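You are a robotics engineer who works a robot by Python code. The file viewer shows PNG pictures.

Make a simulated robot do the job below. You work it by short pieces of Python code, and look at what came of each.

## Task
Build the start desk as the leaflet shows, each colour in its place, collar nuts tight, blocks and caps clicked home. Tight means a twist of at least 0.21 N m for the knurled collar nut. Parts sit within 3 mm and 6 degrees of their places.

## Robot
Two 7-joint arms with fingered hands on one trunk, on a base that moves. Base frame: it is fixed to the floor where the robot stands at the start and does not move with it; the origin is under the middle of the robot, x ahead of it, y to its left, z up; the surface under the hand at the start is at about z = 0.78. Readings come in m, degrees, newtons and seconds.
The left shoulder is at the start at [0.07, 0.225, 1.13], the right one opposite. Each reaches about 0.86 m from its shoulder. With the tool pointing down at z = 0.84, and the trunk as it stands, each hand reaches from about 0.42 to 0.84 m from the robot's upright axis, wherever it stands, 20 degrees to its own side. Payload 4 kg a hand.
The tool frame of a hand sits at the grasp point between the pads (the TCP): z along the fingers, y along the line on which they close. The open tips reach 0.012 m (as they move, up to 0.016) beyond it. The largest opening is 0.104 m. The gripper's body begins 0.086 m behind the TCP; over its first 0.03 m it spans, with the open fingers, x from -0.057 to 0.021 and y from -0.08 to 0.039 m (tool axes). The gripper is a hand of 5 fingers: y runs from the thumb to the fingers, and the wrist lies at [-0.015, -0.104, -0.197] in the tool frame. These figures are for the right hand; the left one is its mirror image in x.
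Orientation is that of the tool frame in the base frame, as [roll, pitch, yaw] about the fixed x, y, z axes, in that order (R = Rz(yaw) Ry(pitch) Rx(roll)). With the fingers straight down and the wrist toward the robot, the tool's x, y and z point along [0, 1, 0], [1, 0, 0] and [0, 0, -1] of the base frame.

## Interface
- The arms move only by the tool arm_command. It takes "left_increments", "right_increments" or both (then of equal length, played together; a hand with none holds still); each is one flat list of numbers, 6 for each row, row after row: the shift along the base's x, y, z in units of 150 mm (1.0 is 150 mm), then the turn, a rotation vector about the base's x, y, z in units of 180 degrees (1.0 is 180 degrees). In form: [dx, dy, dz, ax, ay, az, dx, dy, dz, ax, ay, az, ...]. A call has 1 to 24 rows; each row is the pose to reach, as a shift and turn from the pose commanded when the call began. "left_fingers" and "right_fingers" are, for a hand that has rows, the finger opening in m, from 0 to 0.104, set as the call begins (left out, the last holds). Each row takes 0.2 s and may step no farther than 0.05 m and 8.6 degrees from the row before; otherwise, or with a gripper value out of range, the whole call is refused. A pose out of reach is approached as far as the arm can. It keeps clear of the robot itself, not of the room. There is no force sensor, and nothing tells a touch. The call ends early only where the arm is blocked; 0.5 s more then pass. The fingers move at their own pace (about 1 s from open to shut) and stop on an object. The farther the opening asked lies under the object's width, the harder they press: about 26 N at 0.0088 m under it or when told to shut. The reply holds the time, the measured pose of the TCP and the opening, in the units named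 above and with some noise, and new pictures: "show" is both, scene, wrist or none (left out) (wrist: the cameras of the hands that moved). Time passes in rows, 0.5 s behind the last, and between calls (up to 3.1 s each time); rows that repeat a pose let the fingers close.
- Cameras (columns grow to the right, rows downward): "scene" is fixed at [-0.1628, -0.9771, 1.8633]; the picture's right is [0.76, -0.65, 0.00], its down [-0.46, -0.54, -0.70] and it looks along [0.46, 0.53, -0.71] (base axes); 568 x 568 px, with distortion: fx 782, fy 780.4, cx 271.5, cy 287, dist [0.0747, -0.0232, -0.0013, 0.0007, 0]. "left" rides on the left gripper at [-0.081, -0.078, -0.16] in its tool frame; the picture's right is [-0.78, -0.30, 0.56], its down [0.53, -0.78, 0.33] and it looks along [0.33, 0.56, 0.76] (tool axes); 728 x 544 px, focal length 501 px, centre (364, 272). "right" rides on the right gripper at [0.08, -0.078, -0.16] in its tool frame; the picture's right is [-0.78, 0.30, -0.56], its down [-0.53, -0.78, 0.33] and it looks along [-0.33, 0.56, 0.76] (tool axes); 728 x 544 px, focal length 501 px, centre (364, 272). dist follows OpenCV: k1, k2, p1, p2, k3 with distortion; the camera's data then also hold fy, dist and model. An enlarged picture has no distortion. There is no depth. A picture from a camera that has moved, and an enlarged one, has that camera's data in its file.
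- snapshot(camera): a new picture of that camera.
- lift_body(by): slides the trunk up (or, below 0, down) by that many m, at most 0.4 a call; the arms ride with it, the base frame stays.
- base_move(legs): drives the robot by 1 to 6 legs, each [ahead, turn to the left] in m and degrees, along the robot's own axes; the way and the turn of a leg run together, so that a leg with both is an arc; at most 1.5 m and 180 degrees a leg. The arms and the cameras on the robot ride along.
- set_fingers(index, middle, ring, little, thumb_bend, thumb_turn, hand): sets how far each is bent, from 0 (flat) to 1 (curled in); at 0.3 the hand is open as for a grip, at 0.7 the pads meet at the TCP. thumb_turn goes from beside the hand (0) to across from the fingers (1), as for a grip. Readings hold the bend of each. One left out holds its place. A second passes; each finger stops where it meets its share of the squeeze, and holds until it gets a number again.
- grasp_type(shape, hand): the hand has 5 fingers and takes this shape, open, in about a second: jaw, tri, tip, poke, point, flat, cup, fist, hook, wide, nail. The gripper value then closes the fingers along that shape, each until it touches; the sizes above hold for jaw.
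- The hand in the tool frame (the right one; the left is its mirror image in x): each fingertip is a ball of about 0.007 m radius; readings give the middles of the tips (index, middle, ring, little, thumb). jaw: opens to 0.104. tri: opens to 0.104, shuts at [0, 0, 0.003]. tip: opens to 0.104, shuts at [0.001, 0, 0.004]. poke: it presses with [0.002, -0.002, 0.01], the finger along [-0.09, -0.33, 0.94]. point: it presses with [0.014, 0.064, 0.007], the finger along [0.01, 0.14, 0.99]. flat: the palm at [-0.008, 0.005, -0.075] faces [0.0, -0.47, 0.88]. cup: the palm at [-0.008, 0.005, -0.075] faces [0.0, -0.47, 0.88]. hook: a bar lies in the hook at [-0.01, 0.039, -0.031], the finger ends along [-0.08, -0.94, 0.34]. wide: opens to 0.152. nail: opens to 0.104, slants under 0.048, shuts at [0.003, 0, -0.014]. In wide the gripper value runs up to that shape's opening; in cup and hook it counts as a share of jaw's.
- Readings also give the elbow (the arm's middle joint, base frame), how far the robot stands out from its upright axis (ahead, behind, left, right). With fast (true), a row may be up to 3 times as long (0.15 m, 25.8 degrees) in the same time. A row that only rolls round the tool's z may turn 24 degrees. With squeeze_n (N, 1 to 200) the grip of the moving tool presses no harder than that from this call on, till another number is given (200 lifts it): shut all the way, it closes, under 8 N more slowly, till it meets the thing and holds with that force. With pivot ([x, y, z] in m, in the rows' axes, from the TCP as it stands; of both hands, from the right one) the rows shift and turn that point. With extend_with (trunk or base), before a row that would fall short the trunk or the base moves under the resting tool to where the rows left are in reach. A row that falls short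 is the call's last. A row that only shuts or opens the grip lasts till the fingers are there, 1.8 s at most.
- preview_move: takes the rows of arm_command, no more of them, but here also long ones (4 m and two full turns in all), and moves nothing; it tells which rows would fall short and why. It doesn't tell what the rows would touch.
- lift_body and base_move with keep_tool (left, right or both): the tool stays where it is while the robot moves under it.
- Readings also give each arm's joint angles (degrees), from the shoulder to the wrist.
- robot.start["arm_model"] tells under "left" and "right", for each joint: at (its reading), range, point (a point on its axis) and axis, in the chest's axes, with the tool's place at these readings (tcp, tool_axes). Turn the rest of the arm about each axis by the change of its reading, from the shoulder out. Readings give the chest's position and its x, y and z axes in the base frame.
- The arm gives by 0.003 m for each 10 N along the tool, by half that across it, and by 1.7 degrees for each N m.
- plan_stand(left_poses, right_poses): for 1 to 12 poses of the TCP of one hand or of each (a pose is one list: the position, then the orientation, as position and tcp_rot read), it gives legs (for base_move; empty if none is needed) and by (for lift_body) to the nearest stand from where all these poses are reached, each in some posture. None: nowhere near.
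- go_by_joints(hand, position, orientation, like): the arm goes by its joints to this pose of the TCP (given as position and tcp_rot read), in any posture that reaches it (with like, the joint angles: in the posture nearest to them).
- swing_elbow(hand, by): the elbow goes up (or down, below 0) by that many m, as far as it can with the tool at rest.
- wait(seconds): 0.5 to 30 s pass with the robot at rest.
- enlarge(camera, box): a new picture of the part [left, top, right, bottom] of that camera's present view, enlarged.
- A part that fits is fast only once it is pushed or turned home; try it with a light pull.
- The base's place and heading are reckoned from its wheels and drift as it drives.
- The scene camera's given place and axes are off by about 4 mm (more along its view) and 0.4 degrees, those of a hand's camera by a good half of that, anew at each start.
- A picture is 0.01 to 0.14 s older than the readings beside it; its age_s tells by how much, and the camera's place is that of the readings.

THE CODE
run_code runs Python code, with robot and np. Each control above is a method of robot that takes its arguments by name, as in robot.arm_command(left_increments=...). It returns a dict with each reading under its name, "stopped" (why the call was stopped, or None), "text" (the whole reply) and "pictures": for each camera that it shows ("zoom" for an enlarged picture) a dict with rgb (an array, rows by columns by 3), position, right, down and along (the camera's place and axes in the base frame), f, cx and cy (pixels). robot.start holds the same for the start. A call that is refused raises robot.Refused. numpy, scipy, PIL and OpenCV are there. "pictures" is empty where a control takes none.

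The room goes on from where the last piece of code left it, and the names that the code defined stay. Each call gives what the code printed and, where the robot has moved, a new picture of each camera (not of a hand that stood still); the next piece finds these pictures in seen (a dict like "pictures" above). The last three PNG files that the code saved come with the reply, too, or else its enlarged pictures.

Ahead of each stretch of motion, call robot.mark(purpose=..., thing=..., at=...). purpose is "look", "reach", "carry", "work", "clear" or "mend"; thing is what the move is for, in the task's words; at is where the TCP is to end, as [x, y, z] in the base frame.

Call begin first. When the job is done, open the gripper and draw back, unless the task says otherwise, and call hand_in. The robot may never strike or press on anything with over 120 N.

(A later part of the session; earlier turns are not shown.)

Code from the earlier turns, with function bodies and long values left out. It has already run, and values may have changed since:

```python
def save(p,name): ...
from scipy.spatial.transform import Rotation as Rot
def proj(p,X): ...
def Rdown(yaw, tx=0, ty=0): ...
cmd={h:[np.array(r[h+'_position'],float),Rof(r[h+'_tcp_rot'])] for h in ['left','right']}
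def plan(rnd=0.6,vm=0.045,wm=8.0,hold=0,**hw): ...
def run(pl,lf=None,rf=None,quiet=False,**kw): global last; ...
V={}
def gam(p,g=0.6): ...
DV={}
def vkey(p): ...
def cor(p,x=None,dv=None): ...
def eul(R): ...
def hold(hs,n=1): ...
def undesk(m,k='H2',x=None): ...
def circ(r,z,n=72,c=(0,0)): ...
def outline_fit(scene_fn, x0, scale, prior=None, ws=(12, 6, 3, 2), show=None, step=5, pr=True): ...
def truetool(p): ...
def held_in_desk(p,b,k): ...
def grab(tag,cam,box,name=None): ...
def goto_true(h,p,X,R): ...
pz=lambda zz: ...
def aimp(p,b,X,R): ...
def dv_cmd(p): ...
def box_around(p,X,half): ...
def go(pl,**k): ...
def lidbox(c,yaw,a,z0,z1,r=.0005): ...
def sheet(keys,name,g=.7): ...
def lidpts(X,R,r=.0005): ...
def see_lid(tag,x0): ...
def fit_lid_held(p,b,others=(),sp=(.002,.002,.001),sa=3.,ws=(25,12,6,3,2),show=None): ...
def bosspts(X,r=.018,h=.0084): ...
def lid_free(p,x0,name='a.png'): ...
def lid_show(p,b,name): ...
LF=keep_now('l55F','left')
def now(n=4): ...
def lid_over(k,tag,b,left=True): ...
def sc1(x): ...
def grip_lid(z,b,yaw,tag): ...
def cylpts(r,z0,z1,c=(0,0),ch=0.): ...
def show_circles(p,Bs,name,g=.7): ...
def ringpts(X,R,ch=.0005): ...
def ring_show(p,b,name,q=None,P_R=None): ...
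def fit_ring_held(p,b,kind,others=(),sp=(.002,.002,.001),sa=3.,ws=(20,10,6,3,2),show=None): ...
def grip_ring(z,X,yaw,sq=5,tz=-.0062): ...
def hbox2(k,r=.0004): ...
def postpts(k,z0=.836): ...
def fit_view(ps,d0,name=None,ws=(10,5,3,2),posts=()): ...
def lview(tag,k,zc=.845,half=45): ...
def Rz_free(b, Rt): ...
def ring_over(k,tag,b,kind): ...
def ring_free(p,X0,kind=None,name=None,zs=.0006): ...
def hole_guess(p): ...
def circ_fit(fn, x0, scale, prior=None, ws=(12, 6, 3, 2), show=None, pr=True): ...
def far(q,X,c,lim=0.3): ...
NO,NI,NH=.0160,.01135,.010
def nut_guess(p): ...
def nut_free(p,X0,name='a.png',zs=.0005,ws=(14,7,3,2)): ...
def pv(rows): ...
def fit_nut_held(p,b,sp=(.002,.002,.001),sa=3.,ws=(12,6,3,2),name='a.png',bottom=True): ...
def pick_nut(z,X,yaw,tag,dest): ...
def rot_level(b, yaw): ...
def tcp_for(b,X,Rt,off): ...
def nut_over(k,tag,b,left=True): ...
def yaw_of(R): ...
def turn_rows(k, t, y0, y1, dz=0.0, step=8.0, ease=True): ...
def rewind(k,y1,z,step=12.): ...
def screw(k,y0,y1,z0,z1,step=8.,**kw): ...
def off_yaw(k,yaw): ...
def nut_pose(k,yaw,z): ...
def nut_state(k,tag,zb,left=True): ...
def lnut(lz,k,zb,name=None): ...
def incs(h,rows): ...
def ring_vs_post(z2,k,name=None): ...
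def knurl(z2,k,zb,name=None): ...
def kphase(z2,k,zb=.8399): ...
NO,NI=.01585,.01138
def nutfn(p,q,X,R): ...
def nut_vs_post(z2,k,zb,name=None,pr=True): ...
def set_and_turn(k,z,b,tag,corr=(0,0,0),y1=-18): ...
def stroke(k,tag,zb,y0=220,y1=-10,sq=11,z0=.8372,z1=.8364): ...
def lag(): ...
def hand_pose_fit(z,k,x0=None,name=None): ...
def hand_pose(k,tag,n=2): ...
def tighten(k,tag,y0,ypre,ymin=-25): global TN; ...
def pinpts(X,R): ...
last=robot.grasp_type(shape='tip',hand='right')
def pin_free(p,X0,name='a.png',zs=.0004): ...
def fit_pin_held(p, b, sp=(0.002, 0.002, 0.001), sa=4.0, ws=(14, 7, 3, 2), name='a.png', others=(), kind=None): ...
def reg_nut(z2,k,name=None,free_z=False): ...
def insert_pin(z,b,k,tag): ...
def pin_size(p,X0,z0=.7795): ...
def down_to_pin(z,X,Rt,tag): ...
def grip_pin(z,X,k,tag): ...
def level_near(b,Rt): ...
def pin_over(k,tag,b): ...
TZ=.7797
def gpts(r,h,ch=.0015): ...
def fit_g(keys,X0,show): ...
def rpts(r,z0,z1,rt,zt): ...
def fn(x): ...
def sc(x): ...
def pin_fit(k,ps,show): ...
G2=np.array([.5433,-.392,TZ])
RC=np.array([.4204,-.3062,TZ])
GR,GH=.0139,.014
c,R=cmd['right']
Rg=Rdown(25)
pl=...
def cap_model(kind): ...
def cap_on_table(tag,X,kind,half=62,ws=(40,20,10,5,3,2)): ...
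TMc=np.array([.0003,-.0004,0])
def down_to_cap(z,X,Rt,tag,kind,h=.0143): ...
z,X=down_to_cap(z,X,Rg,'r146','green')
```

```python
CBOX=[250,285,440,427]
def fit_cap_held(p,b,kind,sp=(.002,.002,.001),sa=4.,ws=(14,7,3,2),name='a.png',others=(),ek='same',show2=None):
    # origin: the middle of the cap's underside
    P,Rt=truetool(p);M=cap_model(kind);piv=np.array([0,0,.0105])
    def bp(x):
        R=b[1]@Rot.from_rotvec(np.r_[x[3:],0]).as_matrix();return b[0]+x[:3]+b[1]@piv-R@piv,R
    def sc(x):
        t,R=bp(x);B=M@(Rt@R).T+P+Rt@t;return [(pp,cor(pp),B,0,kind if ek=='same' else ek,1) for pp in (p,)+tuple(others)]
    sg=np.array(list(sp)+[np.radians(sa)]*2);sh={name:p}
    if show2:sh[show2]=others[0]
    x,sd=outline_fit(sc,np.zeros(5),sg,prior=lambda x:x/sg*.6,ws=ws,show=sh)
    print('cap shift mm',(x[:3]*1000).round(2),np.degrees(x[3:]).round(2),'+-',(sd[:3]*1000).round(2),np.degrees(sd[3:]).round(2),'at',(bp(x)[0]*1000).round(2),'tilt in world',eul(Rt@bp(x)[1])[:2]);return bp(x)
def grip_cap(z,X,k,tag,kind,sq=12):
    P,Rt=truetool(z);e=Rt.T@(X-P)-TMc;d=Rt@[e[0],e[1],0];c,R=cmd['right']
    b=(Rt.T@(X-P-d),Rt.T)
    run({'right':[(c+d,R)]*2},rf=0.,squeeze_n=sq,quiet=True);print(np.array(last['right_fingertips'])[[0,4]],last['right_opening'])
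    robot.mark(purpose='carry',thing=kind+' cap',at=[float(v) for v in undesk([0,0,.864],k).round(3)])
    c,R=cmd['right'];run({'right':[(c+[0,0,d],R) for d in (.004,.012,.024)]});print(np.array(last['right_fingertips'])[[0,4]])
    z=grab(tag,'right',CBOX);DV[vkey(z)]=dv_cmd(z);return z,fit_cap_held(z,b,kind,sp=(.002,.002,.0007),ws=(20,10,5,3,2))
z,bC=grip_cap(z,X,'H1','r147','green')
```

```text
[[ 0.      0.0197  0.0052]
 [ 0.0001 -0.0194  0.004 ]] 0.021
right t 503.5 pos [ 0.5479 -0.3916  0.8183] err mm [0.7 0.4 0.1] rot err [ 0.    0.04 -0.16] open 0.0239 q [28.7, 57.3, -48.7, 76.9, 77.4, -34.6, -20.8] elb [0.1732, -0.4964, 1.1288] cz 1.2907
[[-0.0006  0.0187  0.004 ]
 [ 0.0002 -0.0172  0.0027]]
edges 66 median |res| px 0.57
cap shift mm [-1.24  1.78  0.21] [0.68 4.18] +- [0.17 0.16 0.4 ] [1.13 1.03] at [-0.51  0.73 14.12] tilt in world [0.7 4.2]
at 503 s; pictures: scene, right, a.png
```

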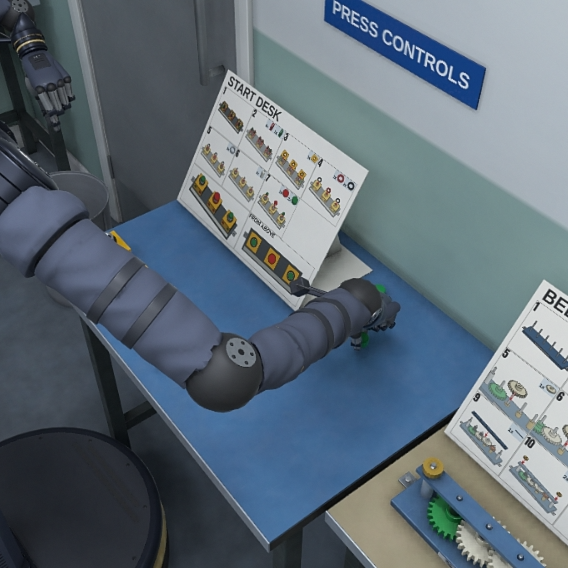

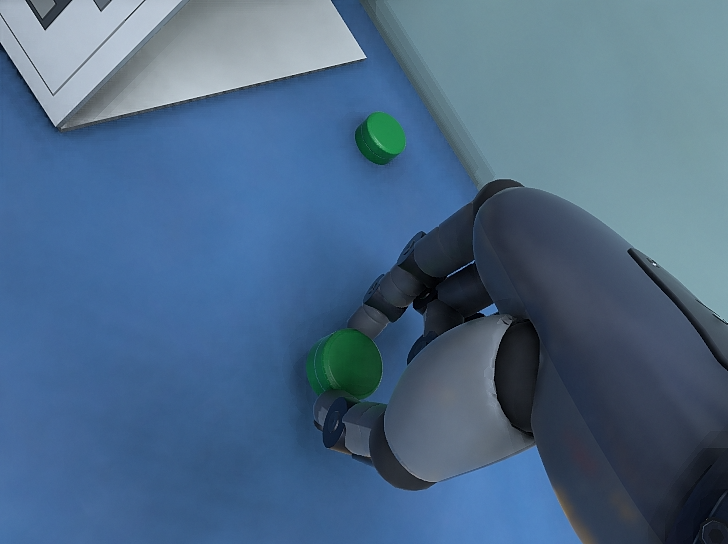

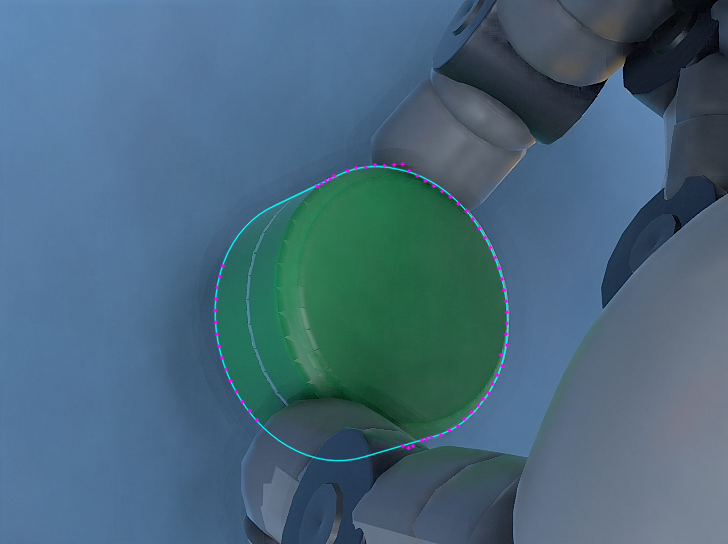

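```python
def carry_cap(b,k,yaw,via):
    Rt=rot_level(b,yaw);off=np.array([-.0003,-.0015,-.0005]);X=undesk([0,0,.869],k);pa=tcp_for(b,X,Rt,off)
    pl=plan(right=[(np.array(v),Rt if i else None) for i,v in enumerate(via)]+[(pa+[0,-.012,.018],Rt),(pa,Rt,.012)])
    go(pl)
Rt=rot_level(bC,25);print(eul(Rt@Rdown(25).T))
# take only half of the uncertain tilt for now
bh=(bC[0],Rot.from_rotvec(Rot.from_matrix(bC[1]@Rg).as_rotvec()*.6).as_matrix()@Rg.T)
carry_cap(bh,'H1',25,[[.535,-.385,.855],[.42,-.27,.905],[.345,-.06,.91]])
z=grab('r148','right',[150,220,560,530]);DV[vkey(z)]=dv_cmd(z)
z2=grab('r148z','right',[230,285,430,435]);DV[vkey(z2)]=dv_cmd(z2)
x=fit_view([z],dv_cmd(z),'d.png',ws=(16,8,4,2));DV[vkey(z2)]=dv_cmd(z2)+x
lz=lview('l148','H1',.865)
save(gam(z2,.6),'a.png');save(gam(lz,.6),'b.png')
```

```text
[-0.7 -4.2  0. ]
right t 507.0 pos [0.3326 0.0952 0.8809] err mm [-0.4  0.4 -2.7] rot err [ 0.08 -0.08 -0.07] open 0.0239 q [16.1, 7.1, -71.2, 114.9, -12.0, -87.7, 46.8] elb [0.1671, -0.2448, 0.9754] cz 1.2892
edges 188 median |res| px 0.11
view mm [-0.29 -0.32 -2.54] [-0.18 -0.03 -0.2 ] +- [0.32 0.15 0.2 ]
edges 315 median |res| px 0.35
view mm [0.74 0.06 0.1 ] [0.11 0.14 0.1 ] +- [0.28 0.31 0.5 ]
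at 507 s; pictures: scene, right, d.png, a.png, b.png
```

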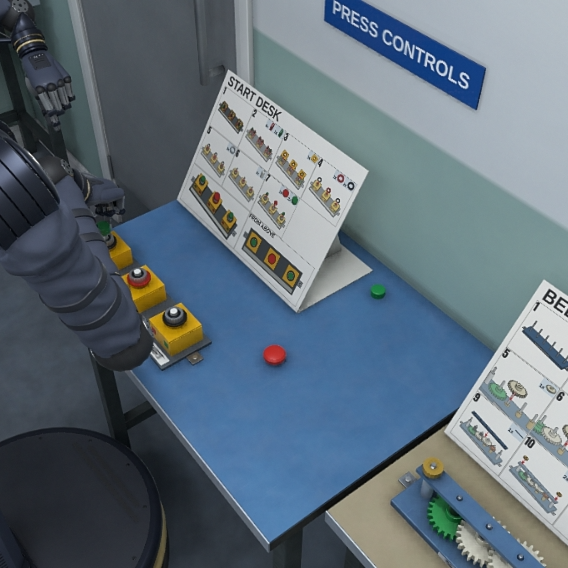

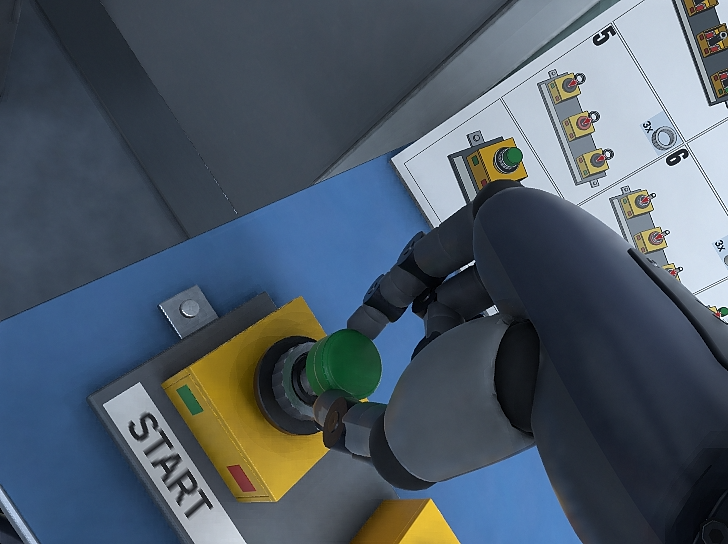

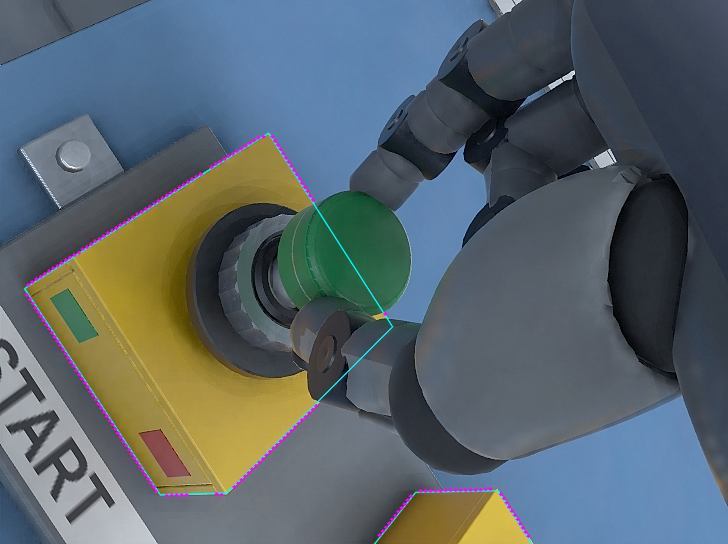

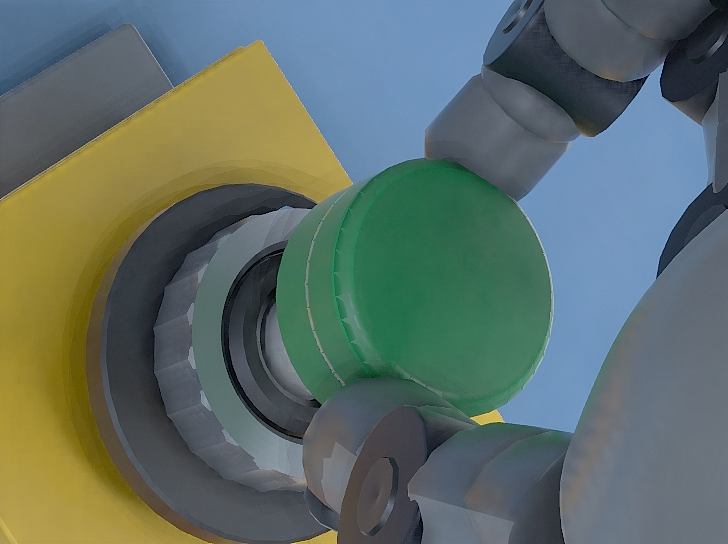

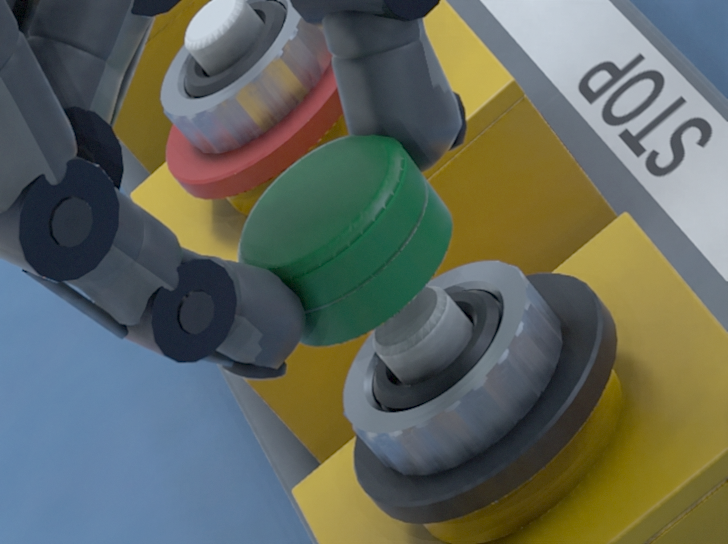

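```python
print([ (j['range']) for j in robot.start['arm_model']['right']['joints']] if 'joints' in robot.start['arm_model']['right'] else robot.start['arm_model']['right'])
reg_nut(z2,'H1','c.png')
b2=fit_cap_held(z2,bC,'green',sp=(.0015,.0015,.0015),sa=4.,ws=(14,7,3,2),others=(lz,),name='a.png',show2='b.png')
print(held_in_desk(z2,b2,'H1'))
P,Rt=truetool(z2);print(P,cmd['right'][0])
```

```text
{'at': [34.55, 114.06, -24.85, 122.41, 98.26, -54.91, 24.94], 'range': [[-66.0, 170.0], [-23.0, 147.0], [-147.0, 147.0], [2.0, 144.0], [-164.0, 164.0], [-115.0, 115.0], [-172.0, 172.0]], 'point': [[0.0698, -0.1548, 0.0001], [0.0698, -0.2248, 0.0001], [0.0469, -0.3152, 0.0334], [0.0128, -0.5295, 0.1149], [0.1124, -0.5126, 0.1215], [0.3102, -0.4399, 0.1189], [0.3433, -0.4399, 0.075]], 'axis': [[0.0, -1.0, 0.0002], [-0.8236, -0.0001, -0.5672], [-0.2312, -0.9131, 0.3359], [-0.1239, 0.3701, 0.9207], [0.9386, 0.3447, -0.0123], [0.3364, -0.9069, 0.2537], [0.602, -0.0001, -0.7985]], 'slides': [False, False, False, False, False, False, False], 'tcp': [0.4147, -0.4249, -0.0783], 'tool_axes': [[0.0004, 1.0, 0.0002], [1.0, -0.0004, 0.0002], [0.0002, 0.0002, -1.0]]}
edges 98 median |res| px 1.23
registered by [ 0.76 -0.43 -0.06]
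edges 109 median |res| px 0.44
cap shift mm [ 0.56 -0.6   0.02] [-1.74 -2.96] +- [0.06 0.06 0.06] [0.33 0.61] at [-0.46  0.49 14.17] tilt in world [-1.7 -1.3]
(array([0.    , 0.0004, 0.8661]), array([-1.7, -1.3,  3.5]))
[0.333  0.0939 0.8803] [0.333  0.0948 0.8836]
at 507 s; pictures: c.png, a.png, b.png
```

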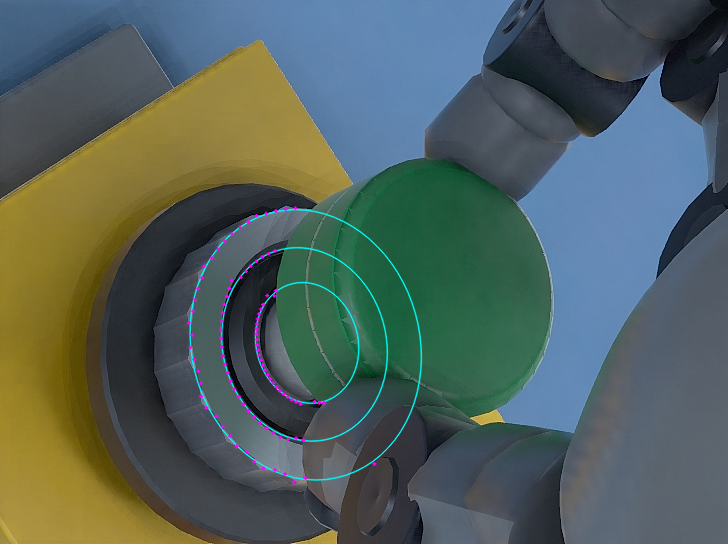

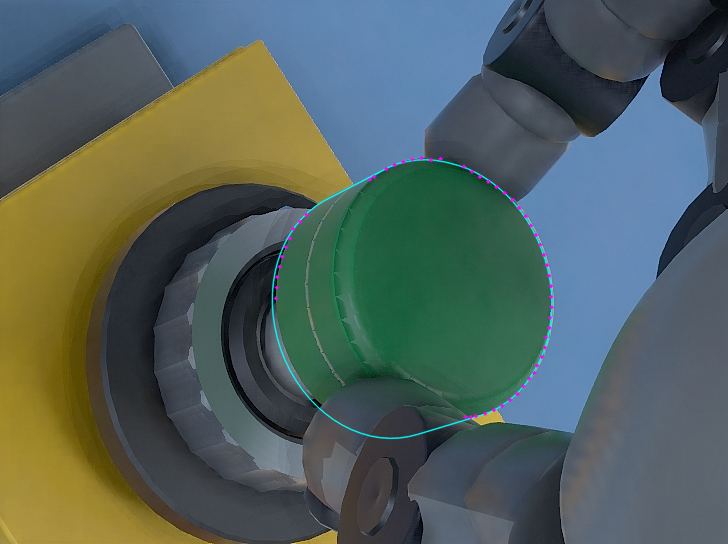

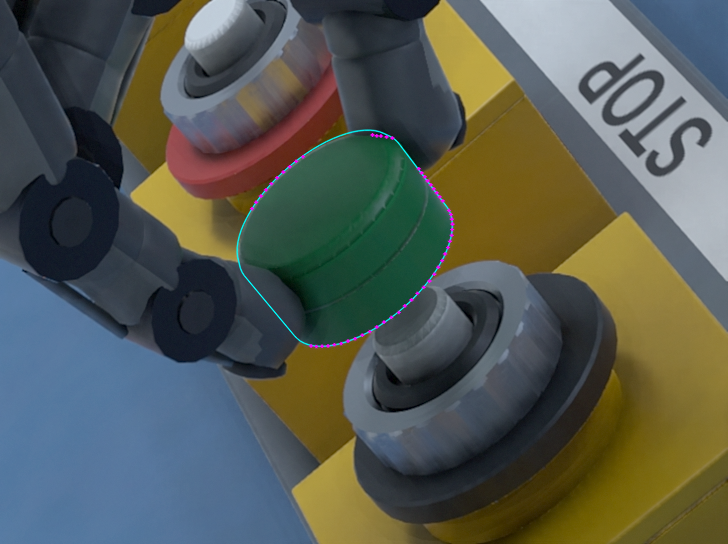

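```python
def cap_circles(kind):
    return [(GR,0.),(GR,.007),(GR,.012)] if kind=='green' else [(.0199,.0069),(.0199,.0139),(.0169,.0174)]
def fit_cap_circ(p,b,kind,others=(),ws=(8,4,2),show=None,sp=.001,sa=3.):
    P,Rt=truetool(p);piv=np.array([0,0,.007]);a=np.arange(72)*2*np.pi/72
    def bp(x):
        R=b[1]@Rot.from_rotvec(np.r_[x[3:],0]).as_matrix();return b[0]+x[:3]+b[1]@piv-R@piv,R
    tips=[P+Rt@np.array(t) for t in np.array(last['right_fingertips'])[[0,4]]]
    def fn(x):
        t,R=bp(x);X=P+Rt@t;RW=Rt@R;out=[]
        for pp in (p,)+tuple(others):
            q=cor(pp);d=RW.T@(q['position']-X);d=d[:2]/np.linalg.norm(d[:2]);near=np.cos(a)*d[0]+np.sin(a)*d[1]
            cs=cap_circles(kind);L=[(circ(*c),near>.15) for c in cs]
            L.append((circ(GR-.0008,.0134) if kind=='green' else circ(*cs[2]),near<-.6))
            for B,m in L:
                W=B@RW.T+X;uv=proj(q,W)
                for T in tips:
                    u=proj(q,T[None])[0];rr=.0095*q['f']/((T-q['position'])@q['along']);m=m&(np.linalg.norm(uv-u,axis=1)>rr)
                out.append((pp,q,W,m,None,1))
        return out
    sg=np.array([sp]*3+[np.radians(sa)]*2)
    x,sd=circ_fit(fn,np.zeros(5),sg,prior=lambda x:x/sg*.6,ws=ws,show=show)
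    print('cap shift mm',(x[:3]*1000).round(2),np.degrees(x[3:]).round(2),'+-',(sd[:3]*1000).round(2),np.degrees(sd[3:]).round(2),'tilt in world',eul(Rt@bp(x)[1])[:2]);return bp(x)
z=grab('r149','right',[150,220,560,530]);DV[vkey(z)]=dv_cmd(z)
z2=grab('r149z','right',[240,300,410,427]);print(z['tool'][0],z2['tool'][0],V['r148z']['tool'][0])
x=fit_view([z],dv_cmd(z),'d.png',ws=(16,8,4,2));DV[vkey(z2)]=dv_cmd(z2)+x
def reg_nut2(z2,k,name=None):
    d0=DV[vkey(z2)].copy();X=undesk([0,0,.84015],k)
    def fn(y):
        q=cor(z2,None,d0+np.r_[y,0,0,0]);A=circ(NO,NH)+X;B=circ(NI,NH-.0008)+X
        return [(z2,q,A,~far(q,A,X[:2],-.3),None,1),(z2,q,B,~far(q,B,X[:2],-.3),None,1)]
    y,sd=circ_fit(fn,[0,0,0],[1e-3]*3,prior=lambda y:y/np.array([.001,.001,.0005])*.6,ws=(8,4,2),show={name:z2} if name else None);print('registered by',(y*1000).round(2));DV[vkey(z2)]=d0+np.r_[y,0,0,0]
reg_nut2(z2,'H1','c.png')
lz=lview('l149','H1',.862,38)
b3=fit_cap_circ(z2,b2,'green',others=(lz,),show={'a.png':z2,'b.png':lz});print(held_in_desk(z2,b3,'H1'),truetool(z2)[0])
```

```text
[0.3327 0.0956 0.8806] [0.3327 0.0956 0.8806] [0.3327 0.0956 0.8806]
edges 188 median |res| px 0.12
view mm [-0.29 -0.32 -2.54] [-0.18 -0.03 -0.2 ] +- [0.32 0.15 0.2 ]
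edges 52 median |res| px 0.99
registered by [ 0.84 -0.23  0.04]
edges 302 median |res| px 0.31
view mm [ 0.66 -0.34 -0.68] [0.03 0.11 0.1 ] +- [0.26 0.3  0.46]
edges 134 median |res| px 0.61
cap shift mm [-0.3   0.37 -0.09] [0.77 0.6 ] +- [0.04 0.05 0.05] [0.21 0.31] tilt in world [-0.9 -0.7]
(array([0.0005, 0.0006, 0.8663]), array([-0.9, -0.7,  3.5])) [0.3331 0.0941 0.8804]
at 507 s; pictures: c.png, a.png, b.png
```

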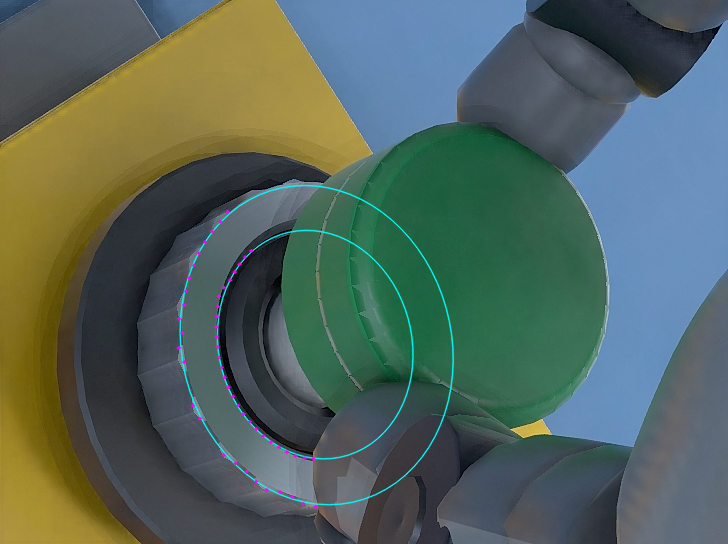

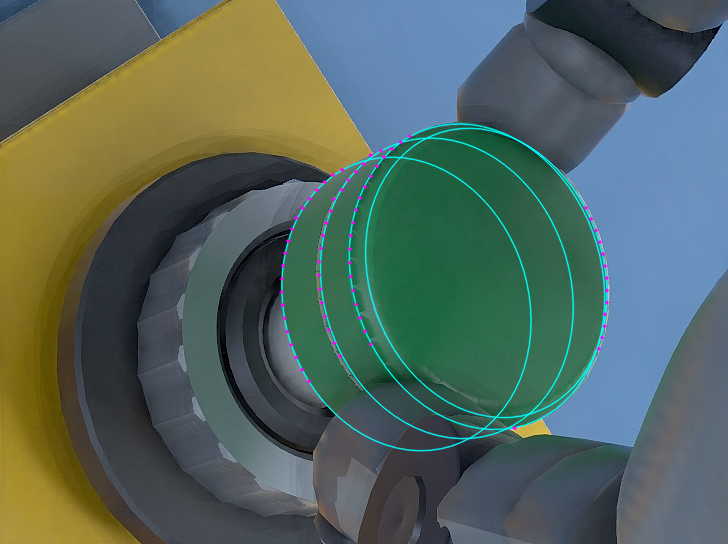

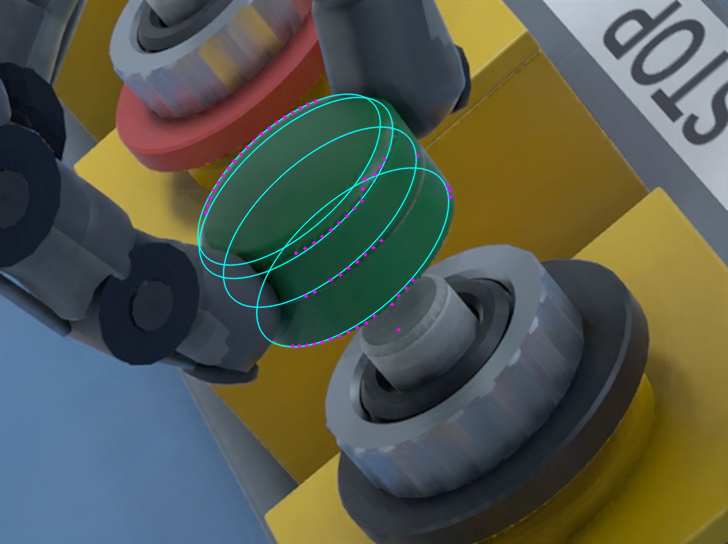

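```python
def cap_over(k,tag,b,kind,zc=.858,ws=(8,4,2),box=[240,300,410,427]):
    z=grab(tag,'right',[150,220,560,530]);DV[vkey(z)]=dv_cmd(z)
    z2=grab(tag+'z','right',box)
    x=fit_view([z],dv_cmd(z),'d.png',ws=(16,8,4,2));DV[vkey(z2)]=dv_cmd(z2)+x
    lz=lview('l'+tag,k,zc,38)
    b2=fit_cap_held(z2,b,kind,sp=(.001,.001,.001),sa=3.,ws=(14,7,3,2),others=(lz,),name='a.png',show2='b.png')
    X,e=held_in_desk(z2,b2,k);print('cap underside in desk mm',(X*1000).round(2),e[:2],'true-cmd',((truetool(z2)[0]-cmd['right'][0])*1000).round(2));return z2,b2,lz
pa,Ra=aimp(z2,b3,undesk([.0007,-.0001,.8585],'H1'),Rz_free(b3,truetool(z2)[1]));c,R=cmd['right'];print((pa-c)*1000)
go(plan(right=[(pa,Ra,.003)],rnd=.3))
z2,b4,lz=cap_over('H1','r150',b3,'green')
```

```text
[ 0.3657 -0.9706 -7.8224]
right t 508.1 pos [0.3333 0.093  0.8757] err mm [-0.1 -0.9 -0. ] rot err [-0.25  0.16 -0.18] open 0.0239 q [15.8, 7.7, -70.5, 114.5, -11.1, -86.3, 47.1] elb [0.1657, -0.2516, 0.9699] cz 1.2892
edges 192 median |res| px 0.17
view mm [-0.39 -0.38 -0.22] [-0.29 -0.05 -0.17] +- [0.31 0.1  0.23]
edges 284 median |res| px 0.34
view mm [ 0.78 -0.19 -0.6 ] [0.05 0.15 0.1 ] +- [0.26 0.31 0.49]
edges 115 median |res| px 0.72
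cap shift mm [-0.09  0.14  0.45] [-0.88 -1.34] +- [0.06 0.05 0.06] [0.35 0.57] at [-0.99  1.13 14.53] tilt in world [-1.1 -1.3]
cap underside in desk mm [  0.18  -0.2  860.33] [-1.1 -1.3] true-cmd [-0.88 -0.59 -0.94]
at 508 s; pictures: scene, right, d.png, a.png, b.png
```

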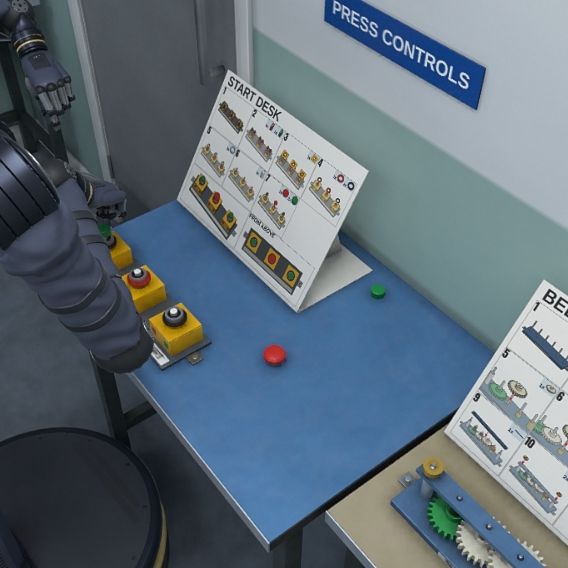

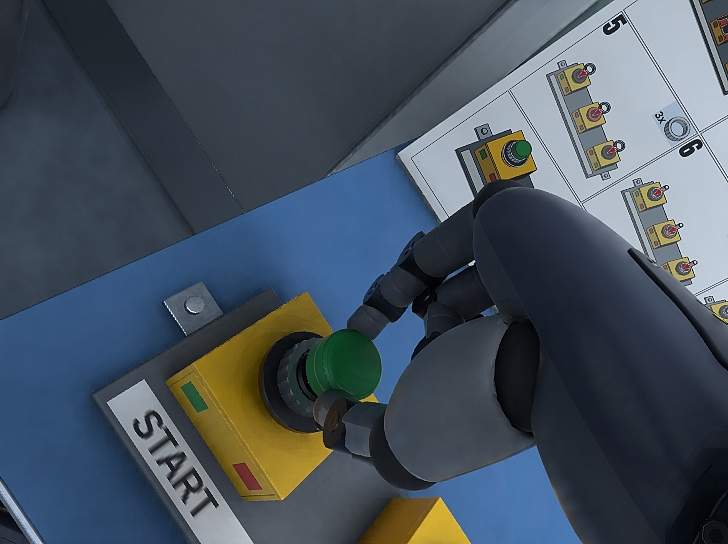

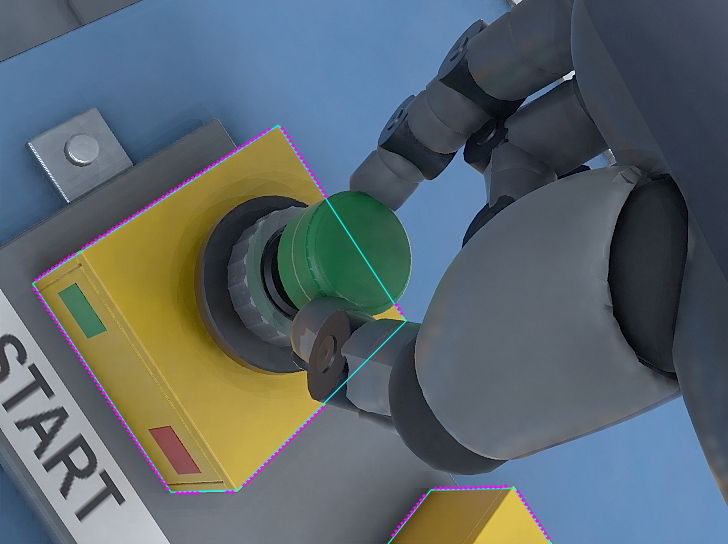

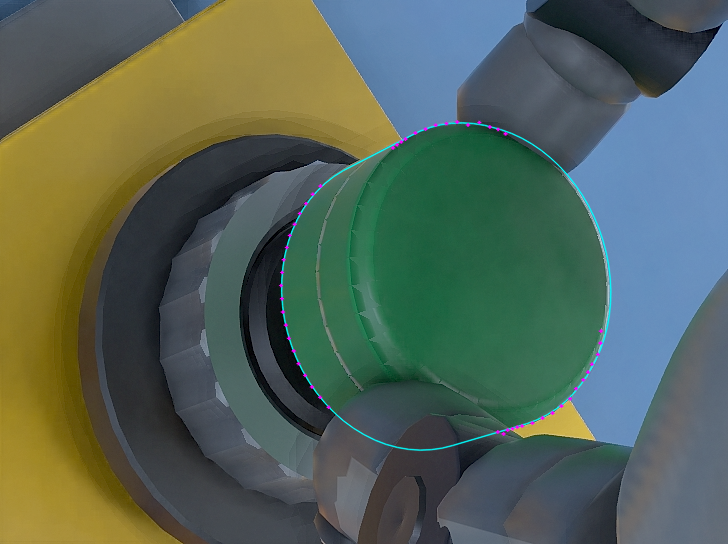

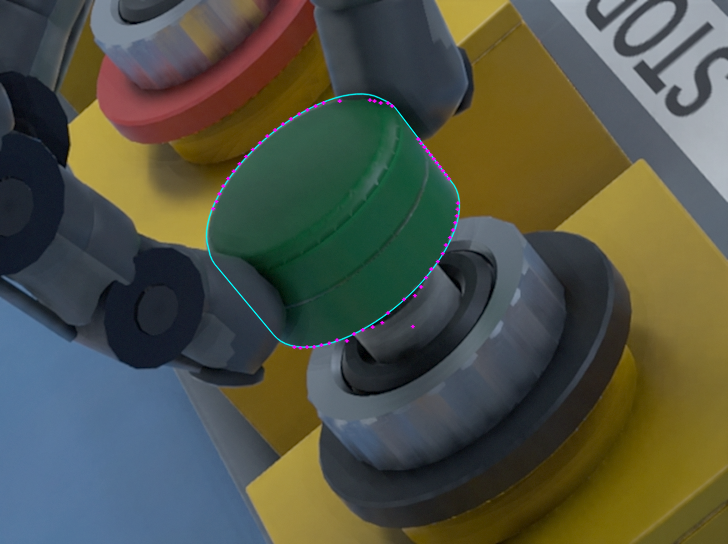

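```python
c,R=cmd['right'];d=np.array([.0003,0,0])
run({'right':[(c+d+[0,0,-h],R) for h in (.0025,.005,.0075,.010)]})
z2,b5,lz=cap_over('H1','r151',b4,'green',zc=.855)
```

```text
right t 509.3 pos [0.3337 0.0952 0.8666] err mm [0.  1.3 0.9] rot err [-0.2   0.07 -0.08] open 0.0244 q [15.3, 8.1, -70.7, 113.3, -11.4, -84.5, 47.5] elb [0.1636, -0.2496, 0.9728] cz 1.2886
edges 200 median |res| px 0.17
view mm [-0.34 -0.46  0.82] [-0.23 -0.05 -0.19] +- [0.28 0.09 0.21]
edges 243 median |res| px 0.31
view mm [ 0.77 -0.02 -0.04] [0.13 0.18 0.13] +- [0.27 0.42 0.83]
edges 95 median |res| px 0.41
cap shift mm [-0.23  0.03 -0.38] [0.37 1.24] +- [0.06 0.05 0.05] [0.29 0.51] at [-1.06  0.99 14.14] tilt in world [-0.7 -0.1]
cap underside in desk mm [  0.45  -0.37 851.76] [-0.7 -0.1] true-cmd [-0.83 -0.66  0.11]
at 509 s; pictures: scene, right, d.png, a.png, b.png
```

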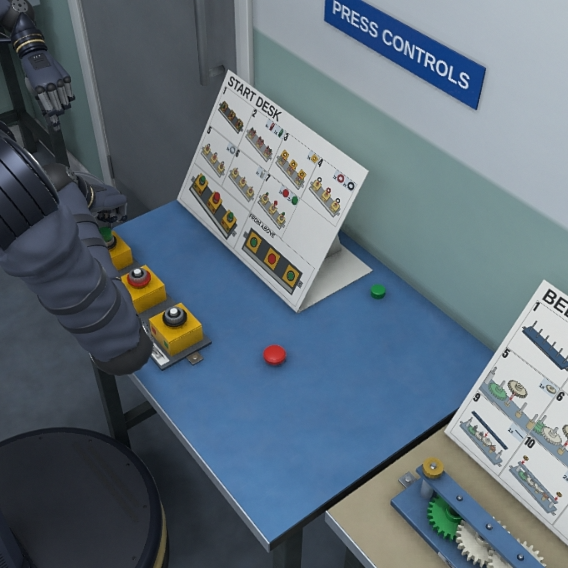

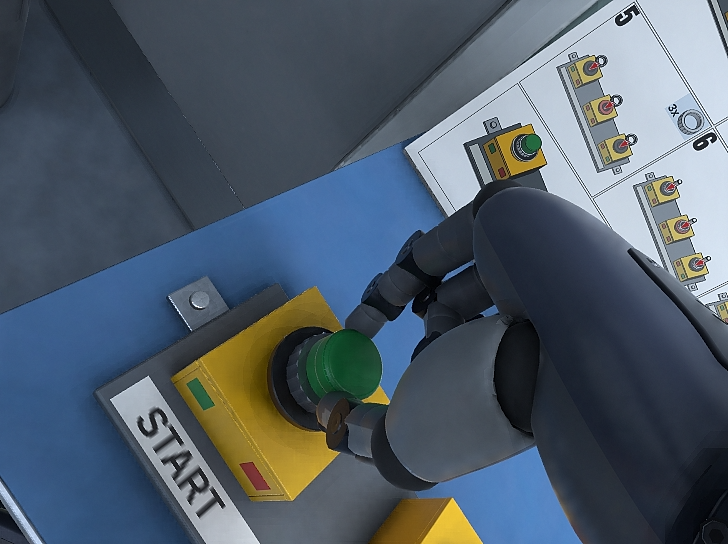

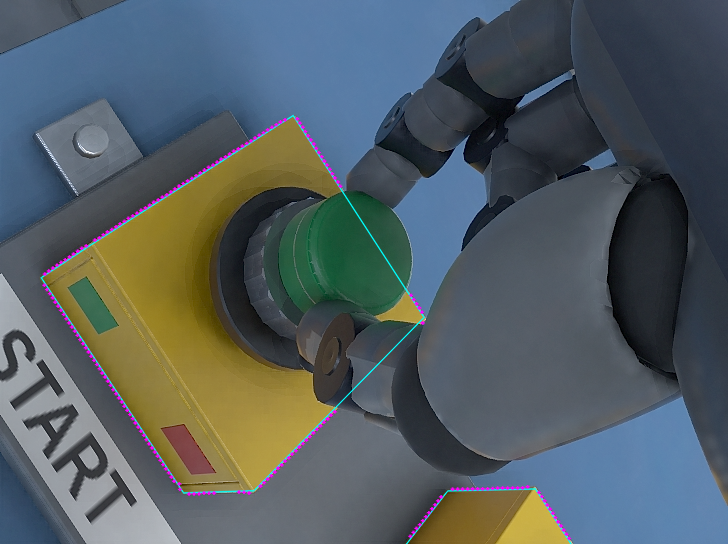

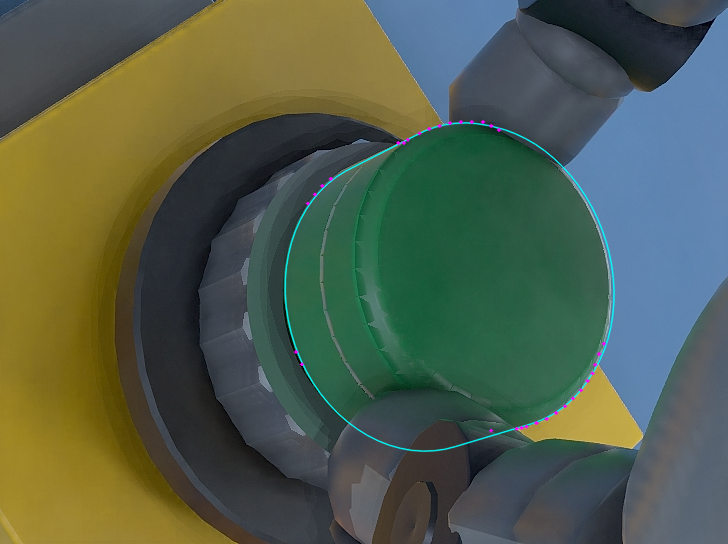

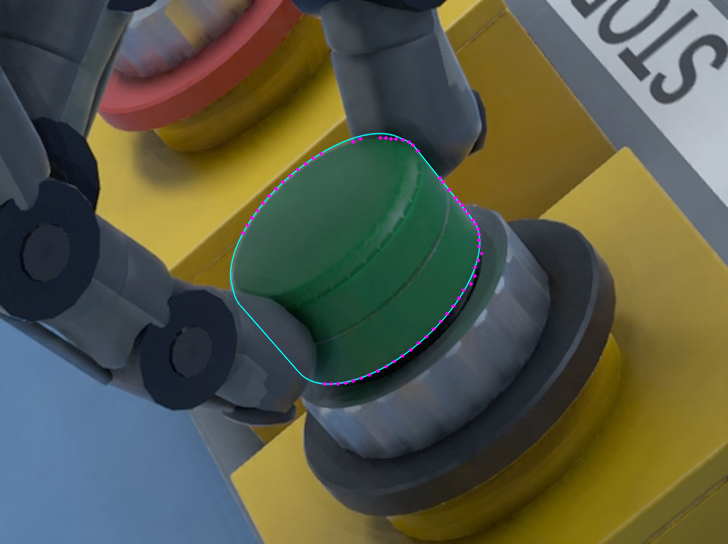

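```python
print(np.array(last['right_fingertips'])[[0,4]])
c0,R_=cmd['right'][0].copy(),cmd['right'][1]
robot.mark(purpose='work',thing='green cap, press home',at=[float(v) for v in c0.round(3)])
run({'right':[(c0+[0,0,-h],R_) for h in (.0005,.003,.006,.009)]},rf=0.,squeeze_n=26);print(np.array(last['right_fingertips'])[[0,4]])
z2,b6,lz=cap_over('H1','r152',b5,'green',zc=.855)
```

```text
[[ 0.0007  0.0191  0.0041]
 [-0.0015 -0.0188  0.003 ]]
right t 510.4 pos [0.3335 0.0949 0.8641] err mm [-0.2  1.   7.4] rot err [ 0.36 -0.44 -0.17] open 0.0217 q [15.0, 8.3, -70.8, 112.9, -12.0, -83.4, 47.8] elb [0.1592, -0.2518, 0.9729] cz 1.2888
[[ 0.0008  0.0175  0.0046]
 [-0.002  -0.0187  0.0028]]
edges 200 median |res| px 0.14
view mm [-0.39 -0.2   7.2 ] [-0.12 -0.06 -0.16] +- [0.27 0.08 0.21]
edges 239 median |res| px 0.36
view mm [-0.18  0.27 -0.  ] [0.17 0.14 0.22] +- [0.27 0.41 0.65]
edges 83 median |res| px 0.36
cap shift mm [ 0.24 -0.31 -0.93] [-3.63  0.25] +- [0.05 0.05 0.09] [0.54 0.6 ] at [-1.4   0.36 13.18] tilt in world [-4.  -0.1]
cap underside in desk mm [  0.    -0.65 850.1 ] [-4.  -0.1] true-cmd [-0.89 -0.41  6.5 ]
at 510 s; pictures: scene, d.png, a.png, b.png
```

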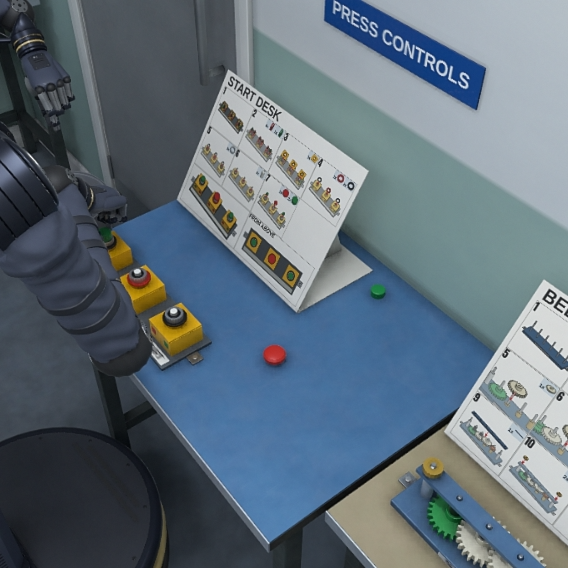

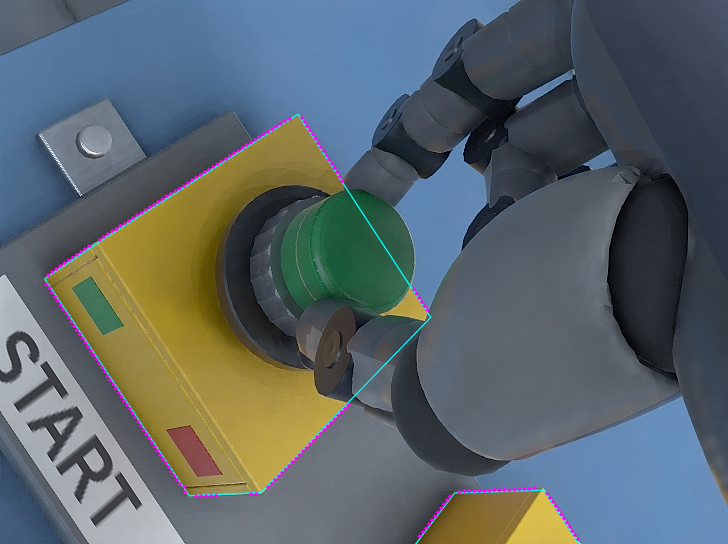

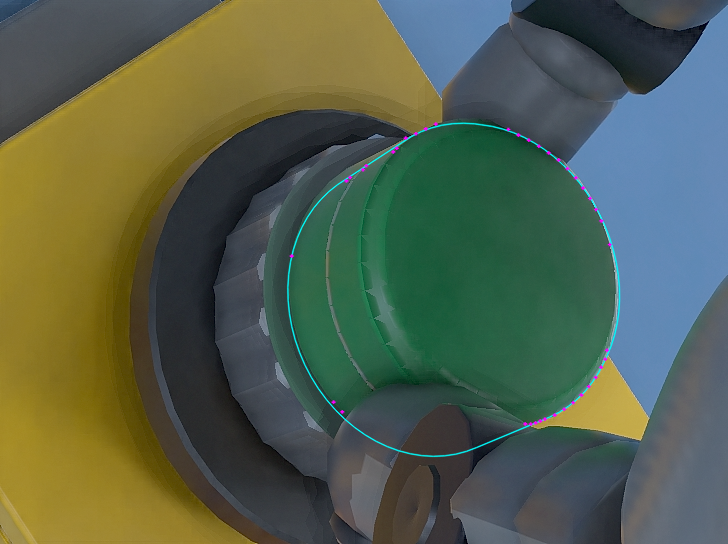

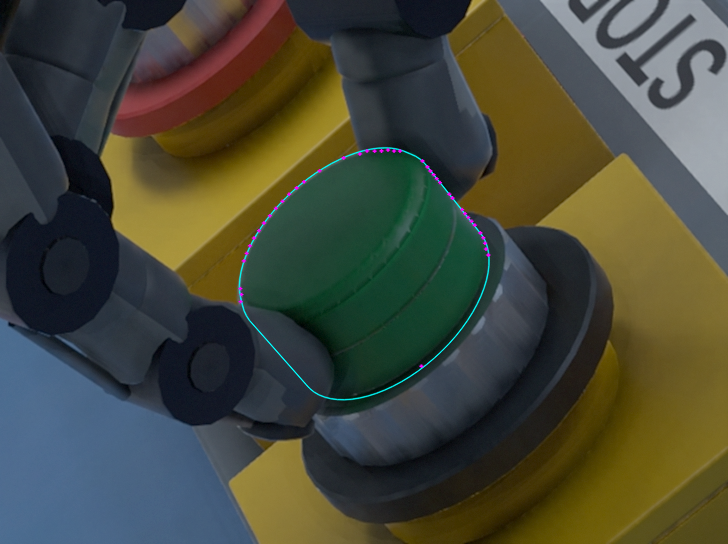

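```python
robot.mark(purpose='work',thing='green cap, light pull',at=[float(v) for v in (c0+[0,0,.003]).round(3)])
run({'right':[(c0+[0,0,h],R_) for h in (-.005,-.002,-.002)]},rf=0.,squeeze_n=3,quiet=True)
la=grab('l153a','left',box_around(LF,undesk([0,0,.855],'H1'),38));print(np.array(last['right_fingertips'])[[0,4]])
run({'right':[(c0+[0,0,h],R_) for h in (.001,.0035)]});print(np.array(last['right_fingertips'])[[0,4]])
lb=grab('l153b','left',box_around(LF,undesk([0,0,.855],'H1'),38));zb=grab('r153','right',[240,300,410,427])
save(gam(la,.6),'a.png');save(gam(lb,.6),'b.png');save(gam(zb,.6),'c.png')
```

```text
[[-0.0003  0.0192  0.0044]
 [-0.0006 -0.0209  0.0031]]
right t 512.3 pos [0.3347 0.0935 0.8678] err mm [ 1.  -0.4 -1.4] rot err [-0.2   0.07 -0.08] open 0.0248 q [15.2, 8.1, -70.5, 113.4, -11.5, -84.5, 47.2] elb [0.1623, -0.2523, 0.9722] cz 1.289
[[ 0.0008  0.019   0.0045]
 [ 0.0017 -0.0202  0.0032]]
at 512 s; pictures: scene, right, a.png, b.png, c.png
```

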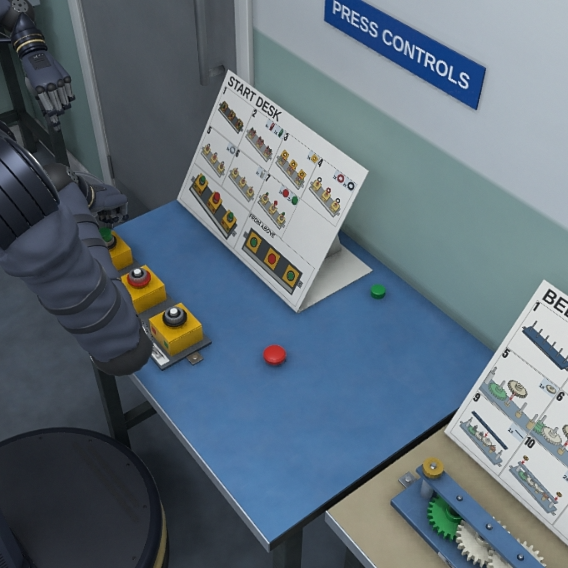

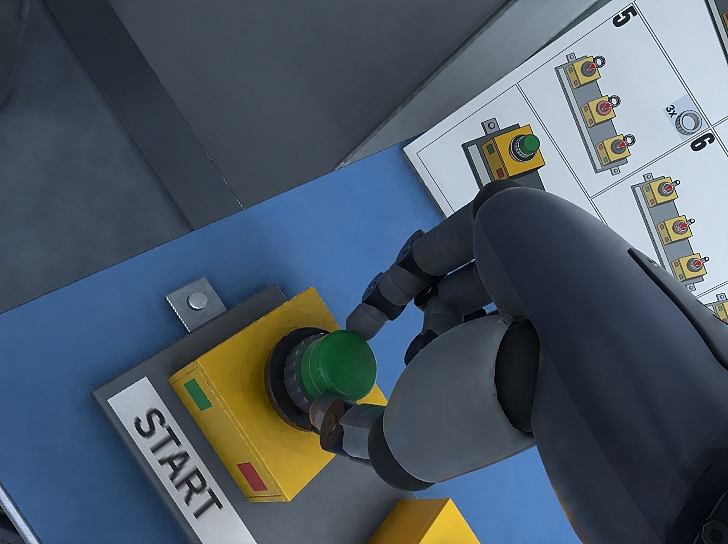

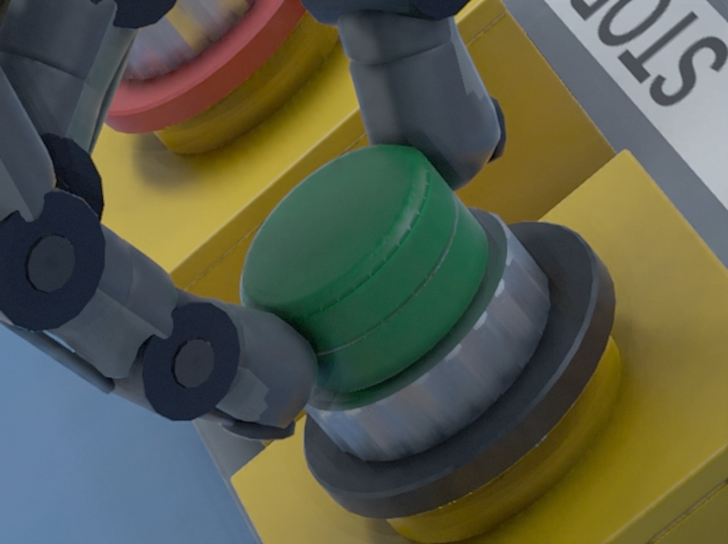

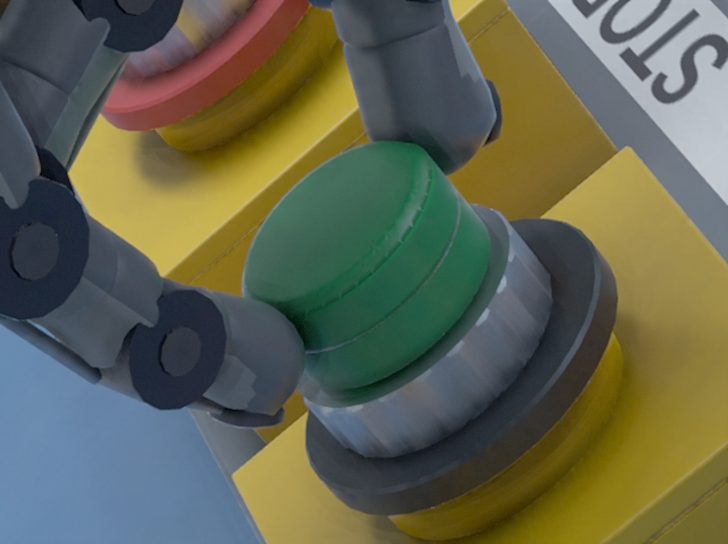

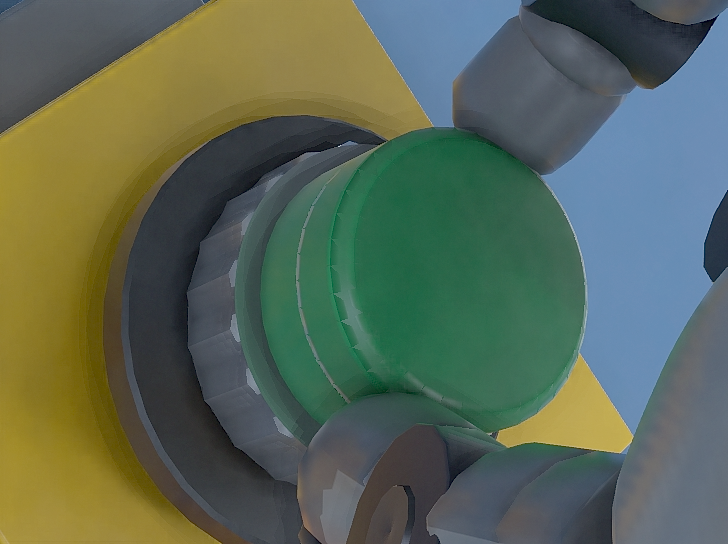

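```python
robot.mark(purpose='clear',thing='green cap',at=[0.334,0.094,0.90])
run(hold(['right'],1),rf=.052,quiet=True)
c,R=cmd['right'];Rg=Rdown(25)
robot.mark(purpose='reach',thing='red cap',at=[0.420,-0.306,0.795])
pl=plan(right=[(c+[0,0,.033],None,.015),(np.array([.355,-.10,.91]),Rg),(np.array([.40,-.25,.885]),Rg),(RC+[-.002,.006,.064],Rg),(RC+[0,0,.043],Rg,.015)])
go(pl);print(np.array(last['right_fingertips'])[[0,4]])
z,X=cap_on_table('r154',RC,'red',half=72)
lz=lview('l154','H1',.855,38);save(gam(lz,.6),'b.png')
```

```text
right t 517.1 pos [ 0.4204 -0.307   0.823 ] err mm [ 0.  -0.8  0.3] rot err [-0.04  0.09 -0.  ] open 0.0522 q [8.8, 68.4, -46.9, 110.0, 37.9, -30.8, 24.9] elb [0.1024, -0.524, 1.156] cz 1.2887
[[ 0.0001  0.033   0.0037]
 [ 0.     -0.0337  0.0032]]
edges 76 median |res| px 0.12
cap [ 0.4213 -0.3045  0.7799] [0.11 0.05 0.23] tool [ 0.4199 -0.3064  0.822 ] cap in tool mm [ 1.12  2.07 42.14]
edges 427 median |res| px 0.34
view mm [-0.27  0.75  0.63] [0.23 0.15 0.06] +- [0.22 0.25 0.39]
at 517 s; pictures: scene, right, a.png, b.png
```

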